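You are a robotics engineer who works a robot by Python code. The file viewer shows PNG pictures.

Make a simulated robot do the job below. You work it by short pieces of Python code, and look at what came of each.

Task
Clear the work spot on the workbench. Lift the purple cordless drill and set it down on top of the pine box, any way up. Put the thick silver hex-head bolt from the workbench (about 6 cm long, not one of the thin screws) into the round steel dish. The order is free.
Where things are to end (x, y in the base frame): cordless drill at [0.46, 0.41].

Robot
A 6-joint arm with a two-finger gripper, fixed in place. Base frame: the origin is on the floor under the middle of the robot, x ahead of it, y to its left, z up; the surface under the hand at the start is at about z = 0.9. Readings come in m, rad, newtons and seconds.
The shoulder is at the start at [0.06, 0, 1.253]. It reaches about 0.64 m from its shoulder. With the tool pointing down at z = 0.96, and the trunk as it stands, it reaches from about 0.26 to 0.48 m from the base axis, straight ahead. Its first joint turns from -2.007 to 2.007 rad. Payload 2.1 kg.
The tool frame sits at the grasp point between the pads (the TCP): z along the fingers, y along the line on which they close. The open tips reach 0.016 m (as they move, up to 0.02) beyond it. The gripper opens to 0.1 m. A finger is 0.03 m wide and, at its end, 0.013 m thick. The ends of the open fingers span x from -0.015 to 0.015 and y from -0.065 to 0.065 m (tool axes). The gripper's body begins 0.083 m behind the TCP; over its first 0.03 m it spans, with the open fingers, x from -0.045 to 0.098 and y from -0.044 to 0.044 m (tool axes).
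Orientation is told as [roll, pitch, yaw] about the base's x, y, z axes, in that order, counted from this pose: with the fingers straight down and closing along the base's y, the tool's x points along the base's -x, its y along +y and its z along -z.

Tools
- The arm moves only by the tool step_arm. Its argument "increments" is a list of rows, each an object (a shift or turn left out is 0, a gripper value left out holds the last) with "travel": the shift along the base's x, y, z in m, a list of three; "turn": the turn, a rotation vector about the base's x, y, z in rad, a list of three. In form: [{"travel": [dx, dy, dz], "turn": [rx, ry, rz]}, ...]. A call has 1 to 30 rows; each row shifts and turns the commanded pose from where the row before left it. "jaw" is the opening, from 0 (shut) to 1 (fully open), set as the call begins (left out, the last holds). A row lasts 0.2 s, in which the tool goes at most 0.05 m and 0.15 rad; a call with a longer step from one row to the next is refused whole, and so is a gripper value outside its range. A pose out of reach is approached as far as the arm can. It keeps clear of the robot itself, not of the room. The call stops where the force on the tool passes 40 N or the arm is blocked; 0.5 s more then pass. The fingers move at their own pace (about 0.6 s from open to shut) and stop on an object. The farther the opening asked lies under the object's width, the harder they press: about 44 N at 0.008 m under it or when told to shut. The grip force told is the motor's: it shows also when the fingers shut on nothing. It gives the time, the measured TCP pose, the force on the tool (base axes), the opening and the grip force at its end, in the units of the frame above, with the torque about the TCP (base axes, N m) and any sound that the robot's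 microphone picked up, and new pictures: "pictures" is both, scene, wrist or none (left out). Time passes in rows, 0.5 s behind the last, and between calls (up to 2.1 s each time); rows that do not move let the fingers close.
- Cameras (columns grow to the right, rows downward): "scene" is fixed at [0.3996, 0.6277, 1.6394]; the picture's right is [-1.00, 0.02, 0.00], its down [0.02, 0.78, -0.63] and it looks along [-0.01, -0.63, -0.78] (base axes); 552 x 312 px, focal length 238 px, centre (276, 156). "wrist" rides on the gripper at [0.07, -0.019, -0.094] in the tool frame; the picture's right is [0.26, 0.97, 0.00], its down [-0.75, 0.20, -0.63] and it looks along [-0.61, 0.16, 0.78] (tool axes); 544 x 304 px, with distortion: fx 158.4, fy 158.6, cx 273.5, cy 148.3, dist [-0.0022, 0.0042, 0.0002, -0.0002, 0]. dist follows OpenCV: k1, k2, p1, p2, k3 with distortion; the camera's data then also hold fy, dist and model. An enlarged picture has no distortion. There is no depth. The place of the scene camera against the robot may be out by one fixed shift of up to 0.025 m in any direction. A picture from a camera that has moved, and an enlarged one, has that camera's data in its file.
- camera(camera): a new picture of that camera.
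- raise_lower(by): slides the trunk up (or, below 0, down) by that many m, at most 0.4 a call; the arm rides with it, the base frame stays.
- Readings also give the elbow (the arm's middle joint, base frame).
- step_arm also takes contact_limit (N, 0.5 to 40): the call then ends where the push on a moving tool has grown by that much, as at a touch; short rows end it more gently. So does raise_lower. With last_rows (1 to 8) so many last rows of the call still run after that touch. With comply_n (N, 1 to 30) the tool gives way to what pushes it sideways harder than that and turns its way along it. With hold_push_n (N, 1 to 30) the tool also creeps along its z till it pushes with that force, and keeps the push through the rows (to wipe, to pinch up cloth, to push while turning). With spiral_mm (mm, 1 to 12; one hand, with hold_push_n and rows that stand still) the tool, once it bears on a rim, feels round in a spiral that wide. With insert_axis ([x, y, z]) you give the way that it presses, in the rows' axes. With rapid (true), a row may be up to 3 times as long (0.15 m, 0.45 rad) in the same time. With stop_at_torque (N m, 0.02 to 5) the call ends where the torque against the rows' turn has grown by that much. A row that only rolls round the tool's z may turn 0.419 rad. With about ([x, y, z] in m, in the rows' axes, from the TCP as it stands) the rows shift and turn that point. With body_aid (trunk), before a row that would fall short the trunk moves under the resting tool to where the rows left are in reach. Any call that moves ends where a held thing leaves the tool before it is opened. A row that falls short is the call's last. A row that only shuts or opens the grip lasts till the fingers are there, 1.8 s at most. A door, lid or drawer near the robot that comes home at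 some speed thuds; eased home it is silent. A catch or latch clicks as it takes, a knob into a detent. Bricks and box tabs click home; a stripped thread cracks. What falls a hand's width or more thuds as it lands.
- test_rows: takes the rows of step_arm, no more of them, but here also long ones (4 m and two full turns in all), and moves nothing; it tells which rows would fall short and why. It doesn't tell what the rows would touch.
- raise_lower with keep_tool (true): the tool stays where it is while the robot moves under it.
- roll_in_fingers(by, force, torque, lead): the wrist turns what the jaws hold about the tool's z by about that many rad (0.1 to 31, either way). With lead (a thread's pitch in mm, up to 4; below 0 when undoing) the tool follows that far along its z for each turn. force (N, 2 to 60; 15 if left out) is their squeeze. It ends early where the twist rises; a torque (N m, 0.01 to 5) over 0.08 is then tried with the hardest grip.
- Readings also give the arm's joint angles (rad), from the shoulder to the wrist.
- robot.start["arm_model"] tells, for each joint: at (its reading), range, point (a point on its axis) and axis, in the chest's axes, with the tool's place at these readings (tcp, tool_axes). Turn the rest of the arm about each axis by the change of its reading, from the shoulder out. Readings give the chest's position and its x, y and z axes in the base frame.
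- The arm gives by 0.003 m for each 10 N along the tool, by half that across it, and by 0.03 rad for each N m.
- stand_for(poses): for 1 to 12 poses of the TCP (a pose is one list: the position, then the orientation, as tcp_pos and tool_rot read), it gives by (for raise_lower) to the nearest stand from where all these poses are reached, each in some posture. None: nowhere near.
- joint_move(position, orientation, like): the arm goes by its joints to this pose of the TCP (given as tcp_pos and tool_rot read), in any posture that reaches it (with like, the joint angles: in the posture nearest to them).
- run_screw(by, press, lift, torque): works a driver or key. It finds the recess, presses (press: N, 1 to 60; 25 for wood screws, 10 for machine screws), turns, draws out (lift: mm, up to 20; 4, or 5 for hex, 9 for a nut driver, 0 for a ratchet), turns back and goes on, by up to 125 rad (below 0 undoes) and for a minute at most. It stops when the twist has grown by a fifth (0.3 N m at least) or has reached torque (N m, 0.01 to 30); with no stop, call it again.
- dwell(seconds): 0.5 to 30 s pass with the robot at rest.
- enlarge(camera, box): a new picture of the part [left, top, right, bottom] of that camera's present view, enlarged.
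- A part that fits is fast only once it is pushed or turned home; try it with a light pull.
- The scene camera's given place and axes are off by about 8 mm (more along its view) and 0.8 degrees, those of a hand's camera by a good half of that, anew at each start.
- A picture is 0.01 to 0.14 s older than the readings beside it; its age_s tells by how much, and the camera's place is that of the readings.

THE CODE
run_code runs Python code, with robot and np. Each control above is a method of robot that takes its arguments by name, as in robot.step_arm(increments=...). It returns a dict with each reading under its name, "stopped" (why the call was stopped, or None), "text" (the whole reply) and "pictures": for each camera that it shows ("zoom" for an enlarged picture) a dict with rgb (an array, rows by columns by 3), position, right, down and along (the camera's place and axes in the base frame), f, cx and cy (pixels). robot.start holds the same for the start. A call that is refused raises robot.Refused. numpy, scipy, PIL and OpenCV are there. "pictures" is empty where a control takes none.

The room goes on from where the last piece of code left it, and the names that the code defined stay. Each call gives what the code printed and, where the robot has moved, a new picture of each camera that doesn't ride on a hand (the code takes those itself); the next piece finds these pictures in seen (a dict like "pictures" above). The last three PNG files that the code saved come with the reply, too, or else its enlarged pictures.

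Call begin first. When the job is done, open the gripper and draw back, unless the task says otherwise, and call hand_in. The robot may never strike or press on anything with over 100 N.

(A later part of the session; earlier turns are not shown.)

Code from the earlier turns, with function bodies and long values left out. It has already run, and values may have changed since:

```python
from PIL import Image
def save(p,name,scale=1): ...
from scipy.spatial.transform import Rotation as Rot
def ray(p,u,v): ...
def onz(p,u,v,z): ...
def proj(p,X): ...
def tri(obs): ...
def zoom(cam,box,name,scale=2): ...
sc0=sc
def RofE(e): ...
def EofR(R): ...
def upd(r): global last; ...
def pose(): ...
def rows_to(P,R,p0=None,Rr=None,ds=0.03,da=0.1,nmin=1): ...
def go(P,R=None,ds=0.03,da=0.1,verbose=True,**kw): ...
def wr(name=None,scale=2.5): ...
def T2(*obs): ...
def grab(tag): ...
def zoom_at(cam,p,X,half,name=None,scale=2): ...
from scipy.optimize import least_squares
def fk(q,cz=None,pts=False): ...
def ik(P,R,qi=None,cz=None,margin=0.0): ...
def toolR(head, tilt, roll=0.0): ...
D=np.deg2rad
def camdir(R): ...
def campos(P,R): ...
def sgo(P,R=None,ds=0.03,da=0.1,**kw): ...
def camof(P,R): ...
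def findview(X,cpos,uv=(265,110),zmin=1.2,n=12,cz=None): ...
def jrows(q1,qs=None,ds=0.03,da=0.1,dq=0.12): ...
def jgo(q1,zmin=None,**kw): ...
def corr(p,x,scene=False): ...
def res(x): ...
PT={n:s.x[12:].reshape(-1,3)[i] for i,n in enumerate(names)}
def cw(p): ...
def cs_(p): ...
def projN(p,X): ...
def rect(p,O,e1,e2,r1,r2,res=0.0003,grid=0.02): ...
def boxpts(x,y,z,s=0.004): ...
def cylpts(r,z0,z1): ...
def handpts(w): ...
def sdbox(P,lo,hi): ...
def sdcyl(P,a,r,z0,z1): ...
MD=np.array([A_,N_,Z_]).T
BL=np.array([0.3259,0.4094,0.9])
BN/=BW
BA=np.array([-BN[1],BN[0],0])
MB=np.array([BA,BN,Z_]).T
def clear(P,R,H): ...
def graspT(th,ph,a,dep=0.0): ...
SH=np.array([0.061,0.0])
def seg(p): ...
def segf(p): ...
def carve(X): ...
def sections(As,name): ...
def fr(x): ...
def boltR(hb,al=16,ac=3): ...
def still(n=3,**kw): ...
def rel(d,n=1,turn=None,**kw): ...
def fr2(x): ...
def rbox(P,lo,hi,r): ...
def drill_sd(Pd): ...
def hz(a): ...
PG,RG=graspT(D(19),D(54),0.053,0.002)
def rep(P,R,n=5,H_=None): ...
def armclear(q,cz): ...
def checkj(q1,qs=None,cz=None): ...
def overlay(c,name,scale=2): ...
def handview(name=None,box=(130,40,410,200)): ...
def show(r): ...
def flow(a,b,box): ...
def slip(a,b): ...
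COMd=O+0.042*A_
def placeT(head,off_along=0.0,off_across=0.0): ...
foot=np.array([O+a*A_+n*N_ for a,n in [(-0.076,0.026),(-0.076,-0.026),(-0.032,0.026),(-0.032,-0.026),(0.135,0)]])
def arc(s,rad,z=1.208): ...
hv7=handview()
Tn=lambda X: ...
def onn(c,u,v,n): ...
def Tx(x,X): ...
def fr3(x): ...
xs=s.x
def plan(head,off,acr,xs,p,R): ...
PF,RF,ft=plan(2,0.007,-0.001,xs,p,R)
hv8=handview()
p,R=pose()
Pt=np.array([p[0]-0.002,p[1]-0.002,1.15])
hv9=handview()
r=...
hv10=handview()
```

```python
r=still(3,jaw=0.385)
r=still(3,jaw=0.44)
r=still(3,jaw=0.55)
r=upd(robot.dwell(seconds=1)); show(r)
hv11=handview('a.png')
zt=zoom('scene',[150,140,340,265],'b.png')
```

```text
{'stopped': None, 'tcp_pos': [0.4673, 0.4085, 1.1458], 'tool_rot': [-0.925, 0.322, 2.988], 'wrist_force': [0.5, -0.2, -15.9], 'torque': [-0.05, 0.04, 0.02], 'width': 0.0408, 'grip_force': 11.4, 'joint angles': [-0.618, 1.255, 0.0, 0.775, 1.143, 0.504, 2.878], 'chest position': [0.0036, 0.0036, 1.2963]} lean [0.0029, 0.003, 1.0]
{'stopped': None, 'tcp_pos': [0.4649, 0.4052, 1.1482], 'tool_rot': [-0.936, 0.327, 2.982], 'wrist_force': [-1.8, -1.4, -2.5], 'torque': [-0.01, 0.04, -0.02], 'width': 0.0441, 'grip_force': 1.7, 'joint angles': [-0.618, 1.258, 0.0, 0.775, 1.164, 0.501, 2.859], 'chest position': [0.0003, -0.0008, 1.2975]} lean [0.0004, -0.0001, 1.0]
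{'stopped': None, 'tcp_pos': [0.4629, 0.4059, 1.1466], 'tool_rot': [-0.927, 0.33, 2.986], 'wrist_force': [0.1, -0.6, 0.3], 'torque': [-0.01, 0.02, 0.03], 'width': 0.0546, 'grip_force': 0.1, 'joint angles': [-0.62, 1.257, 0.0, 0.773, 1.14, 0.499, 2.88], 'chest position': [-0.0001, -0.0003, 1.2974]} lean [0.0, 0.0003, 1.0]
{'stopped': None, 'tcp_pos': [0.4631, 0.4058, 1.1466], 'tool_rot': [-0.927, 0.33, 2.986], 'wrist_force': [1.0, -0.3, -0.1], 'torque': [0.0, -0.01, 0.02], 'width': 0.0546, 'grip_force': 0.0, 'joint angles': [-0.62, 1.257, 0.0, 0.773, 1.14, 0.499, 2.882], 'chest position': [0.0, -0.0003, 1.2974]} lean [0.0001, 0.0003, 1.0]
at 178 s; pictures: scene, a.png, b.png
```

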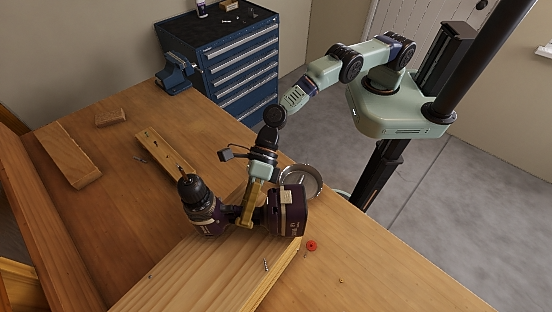

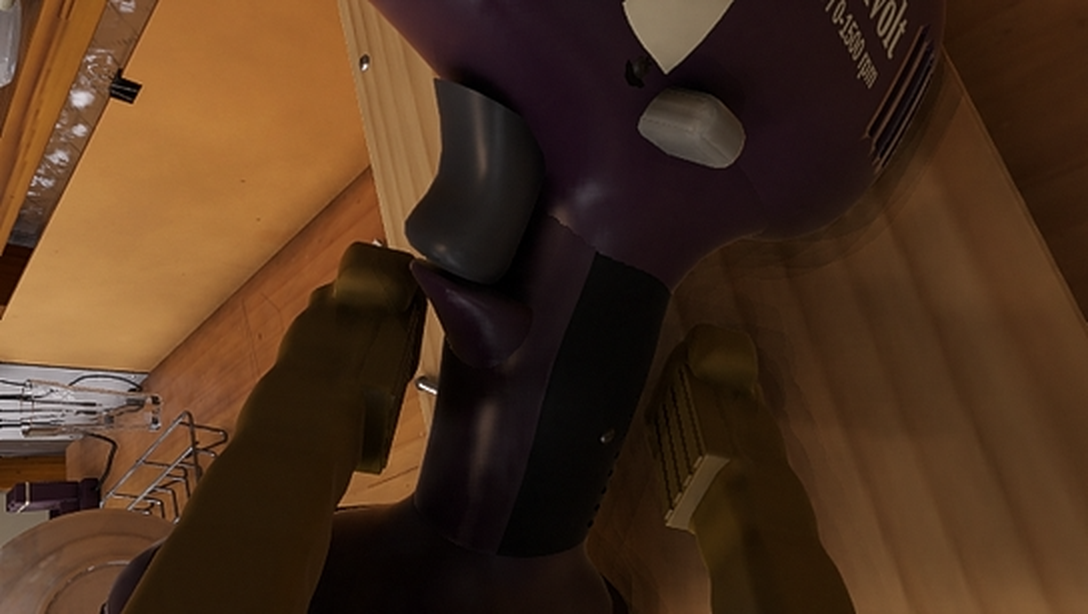

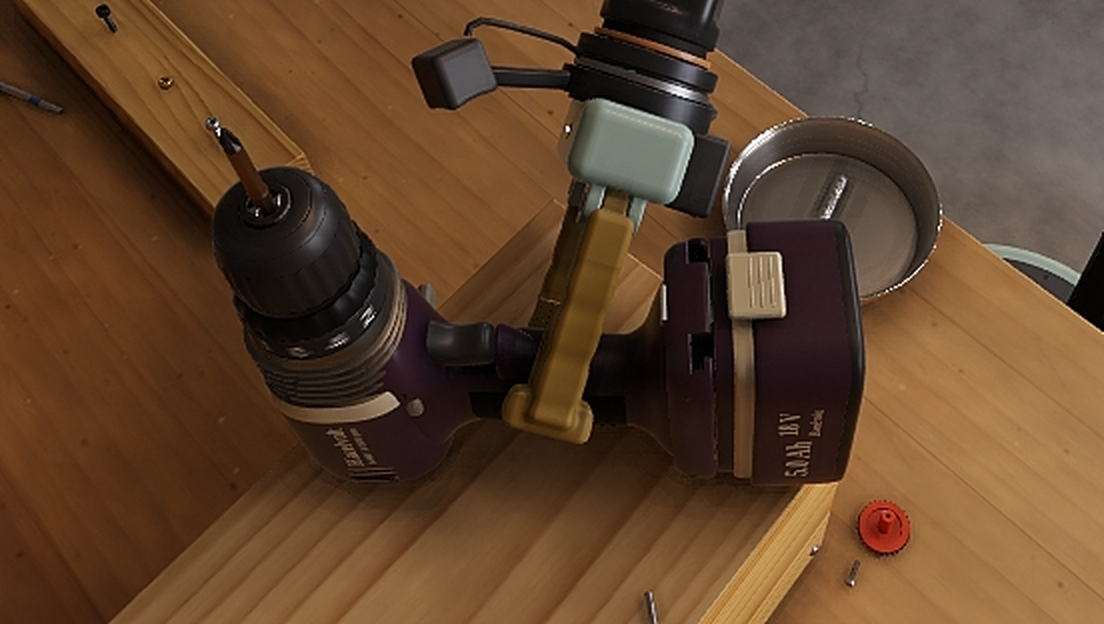

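```python
p,R=pose()
r=rel(0.002*R[:,1]-0.003*R[:,2],3,contact_limit=3,jaw=0.58)
if not r['stopped']: r=rel(-0.025*R[:,2],8,contact_limit=3)
hv12=handview('a.png')
if not r['stopped']: r=rel(-0.04*R[:,2],8,contact_limit=3)
zt=zoom('scene',[150,140,340,265],'b.png')
```

```text
{'stopped': None, 'tcp_pos': [0.466, 0.4051, 1.1419], 'tool_rot': [-0.948, 0.327, 2.984], 'wrist_force': [-0.4, -1.1, 0.6], 'torque': [0.01, 0.0, -0.01], 'width': 0.058, 'grip_force': 0.0, 'joint angles': [-0.607, 1.288, 0.0, 0.757, 1.21, 0.51, 2.808], 'chest position': [-0.0001, -0.0003, 1.2974]} lean [0.0, 0.0003, 1.0]
{'stopped': None, 'tcp_pos': [0.4571, 0.3866, 1.1552], 'tool_rot': [-0.948, 0.327, 2.984], 'wrist_force': [0.1, 0.1, 0.0], 'torque': [0.0, 0.0, -0.05], 'width': 0.058, 'grip_force': 0.0, 'joint angles': [-0.579, 1.115, 0.0, 1.045, 1.408, 0.503, 2.566], 'chest position': [-0.0001, -0.0003, 1.2974]} lean [0.0, 0.0003, 1.0]
{'stopped': None, 'tcp_pos': [0.4494, 0.3578, 1.1751], 'tool_rot': [-0.948, 0.327, 2.984], 'wrist_force': [-0.3, -0.8, -0.5], 'torque': [0.02, 0.03, -0.01], 'width': 0.058, 'grip_force': 0.0, 'joint angles': [-0.532, 0.949, 0.0, 1.293, 1.527, 0.534, 2.395], 'chest position': [0.0, -0.0004, 1.2974]} lean [0.0001, 0.0002, 1.0]
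at 184 s; pictures: scene, a.png, b.png
```

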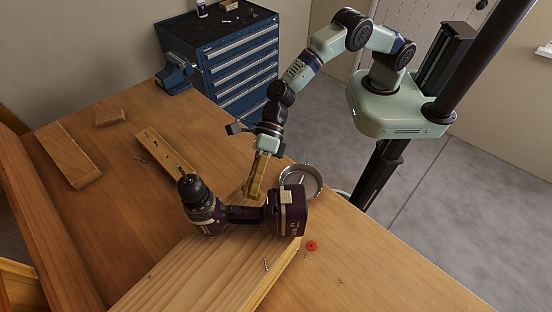

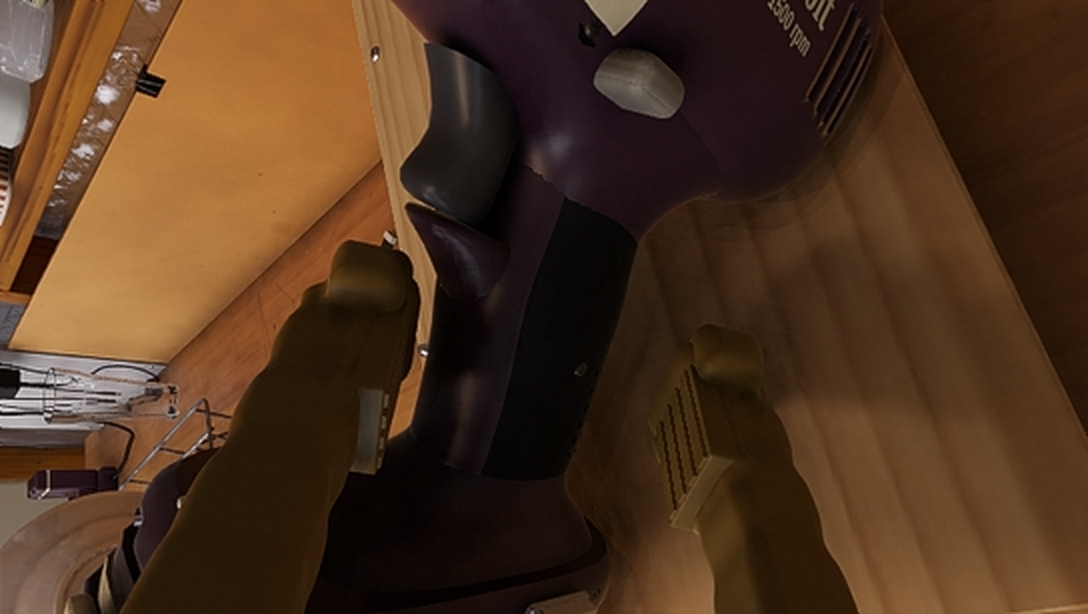

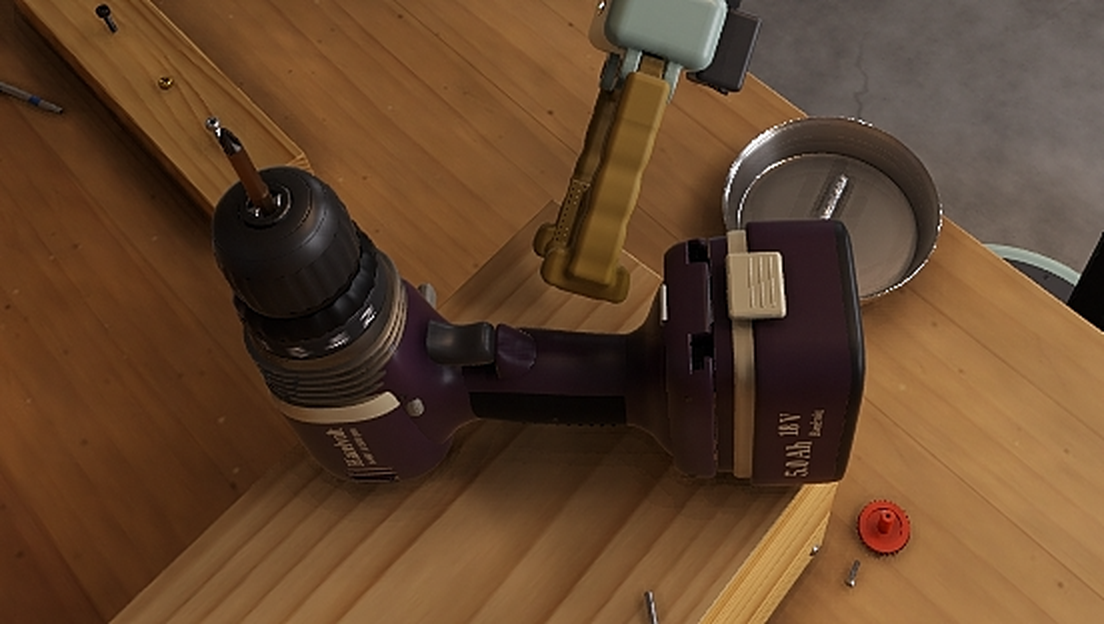

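```python
p,R=pose()
r=sgo(p+[0.0,-0.06,0.025],R,ds=0.008,contact_limit=5)
p,R=pose()
Rv=Rot.from_euler('z',D(-8)).as_matrix()@R
r=sgo([0.44,0.24,1.23],Rv,ds=0.015)
r=still(4,jaw=1.0)
za=robot.enlarge(camera='scene',box=[150,140,340,265])['pictures']['zoom']
r=upd(robot.dwell(seconds=10)); show(r)
zf=zoom('scene',[150,140,340,265],'b.png')
print('drift px',flow(za,zf,(100,50,200,200)),flow(za,zf,(320,105,440,250)))
c=cs_(zf)
ob=dict(tip=(220,124),led=(664,302),b1=(781,253),b2=(786,317),b3=(730,318),b4=(727,252))
def Tp(x,X): return np.array([x[0],x[1],1.089])+Rot.from_euler('z',x[2]).as_matrix()@(MD.T@(X-COMd))
s=least_squares(lambda x:np.concatenate([proj(c,Tp(x,PT[n]))-np.array(uv)/2 for n,uv in ob.items()]),[0.46,0.41,0.03])
print('drill centre',s.x[:2],'heading',np.degrees(s.x[2]),'res',np.round(s.fun,1))
print('resting faces on box (along, across; box is 0..196 across)',np.round(((np.array([Tp(s.x,X) for X in foot])-BL)@MB)[:,:2]*1000).tolist())
pw=wr('w.png',2)
sf=robot.camera(camera='scene')['pictures']['scene']
dd=np.abs(sf['rgb'].astype(float)-sc0['rgb']).max(2)
Image.fromarray(np.clip(dd*3,0,255).astype(np.uint8)).resize((1104,624)).save('c.png')
```

```text
{'stopped': None, 'tcp_pos': [0.4485, 0.2981, 1.2003], 'tool_rot': [-0.948, 0.327, 2.984], 'wrist_force': [-1.1, 0.5, -0.2], 'torque': [0.02, -0.01, 0.01], 'width': 0.058, 'grip_force': 0.0, 'joint angles': [-0.38, 0.766, 0.0, 1.527, 1.515, 0.646, 2.293], 'chest position': [-0.0001, -0.0005, 1.2974]} lean [0.0, 0.0001, 1.0]
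{'stopped': None, 'tcp_pos': [0.4407, 0.2402, 1.2304], 'tool_rot': [-0.948, 0.332, 2.846], 'wrist_force': [0.0, -0.1, 1.1], 'torque': [0.0, 0.02, 0.01], 'width': 0.058, 'grip_force': 0.0, 'joint angles': [-0.276, 0.52, 0.0, 1.826, 1.614, 0.62, 2.197], 'chest position': [-0.0001, -0.0005, 1.2974]} lean [0.0, 0.0001, 1.0]
{'stopped': None, 'tcp_pos': [0.441, 0.2399, 1.23], 'tool_rot': [-0.946, 0.332, 2.848], 'wrist_force': [0.3, 0.7, 0.2], 'torque': [0.0, 0.01, 0.02], 'width': 0.0997, 'grip_force': 0.0, 'joint angles': [-0.274, 0.522, 0.0, 1.824, 1.611, 0.62, 2.199], 'chest position': [-0.0001, -0.0004, 1.2974]} lean [0.0, 0.0002, 1.0]
{'stopped': None, 'tcp_pos': [0.441, 0.2399, 1.23], 'tool_rot': [-0.946, 0.332, 2.848], 'wrist_force': [-0.1, -0.3, -0.9], 'torque': [0.04, 0.0, -0.01], 'width': 0.0997, 'grip_force': 0.1, 'joint angles': [-0.274, 0.522, 0.0, 1.824, 1.611, 0.62, 2.199], 'chest position': [-0.0001, -0.0004, 1.2974]} lean [0.0, 0.0002, 1.0]
drift px (0, 0, 1.0) (0, 0, 1.0)
drill centre [0.4558 0.4068] heading -0.2977597591880591 res [ 3.9  1.3 -0.9 -0.6 -0.6  1.  -1.2 -0.6 -1.  -1.2 -1.1  1.5]
resting faces on box (along, across; box is 0..196 across) [[26.0, -6.0], [-14.0, 27.0], [54.0, 28.0], [14.0, 61.0], [140.0, 174.0]]
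at 200 s; pictures: scene, b.png, w.png, c.png
```

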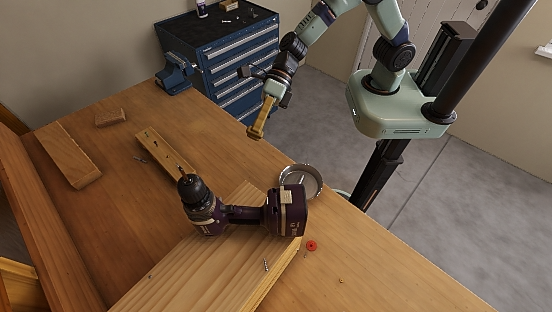

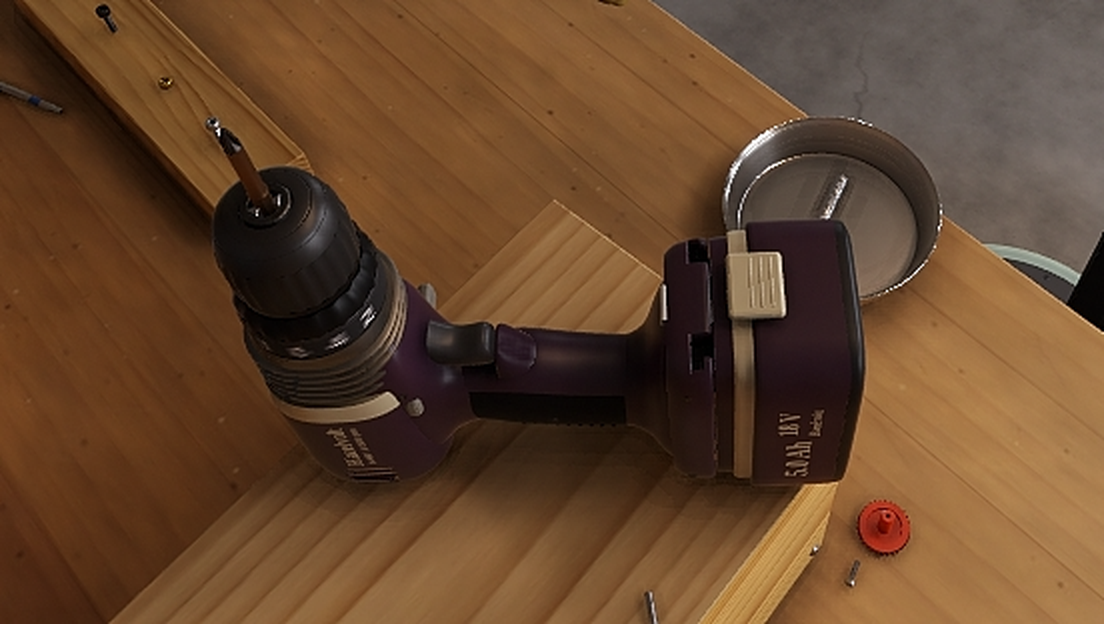

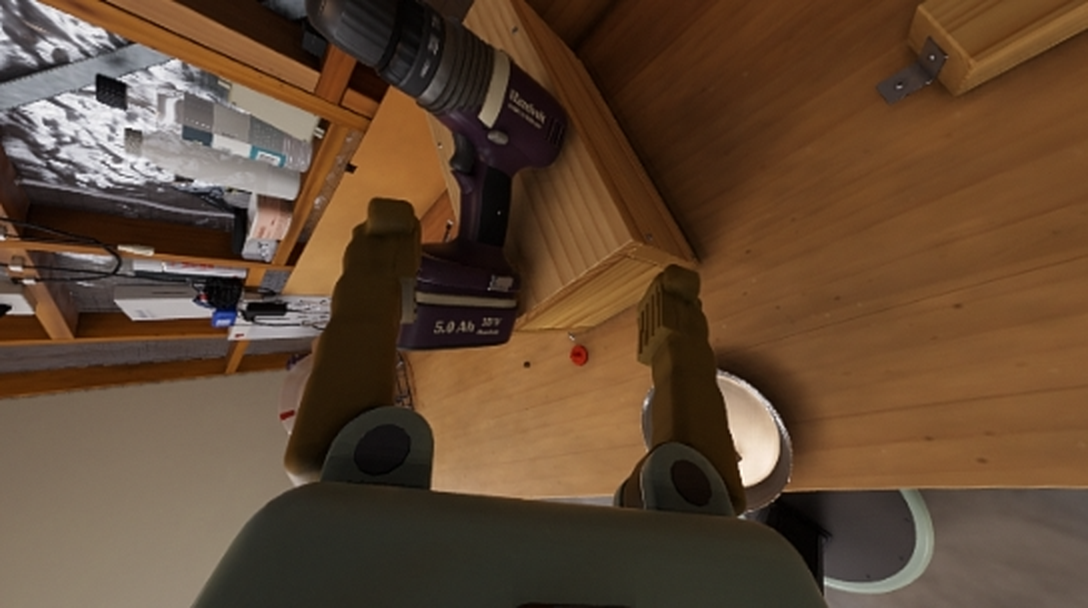

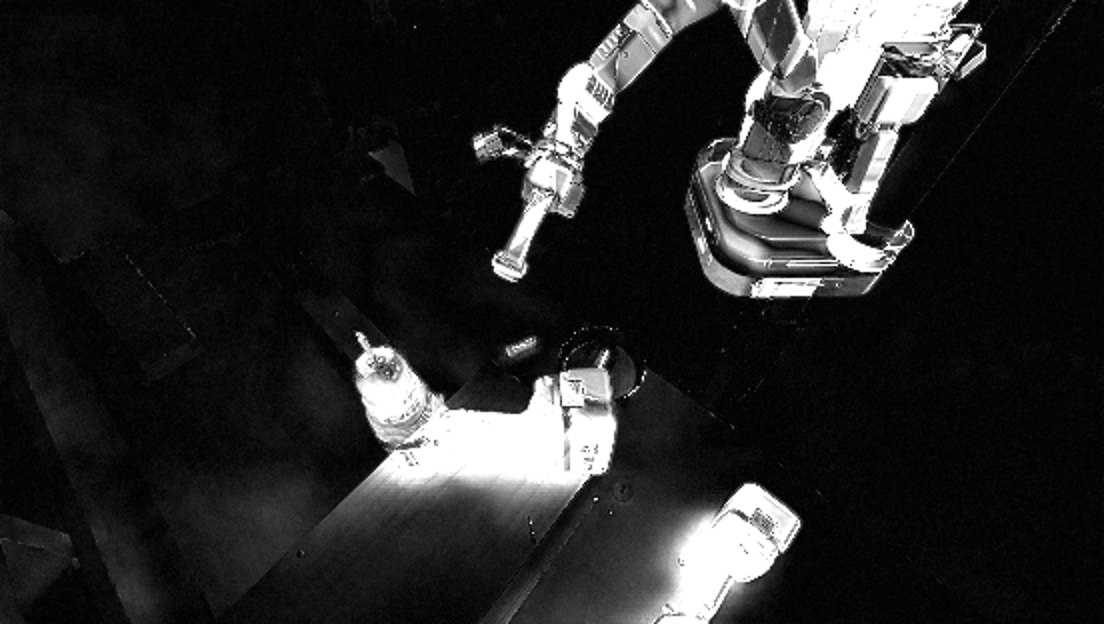

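Request:
hand_in()

```text
Handed in.
```

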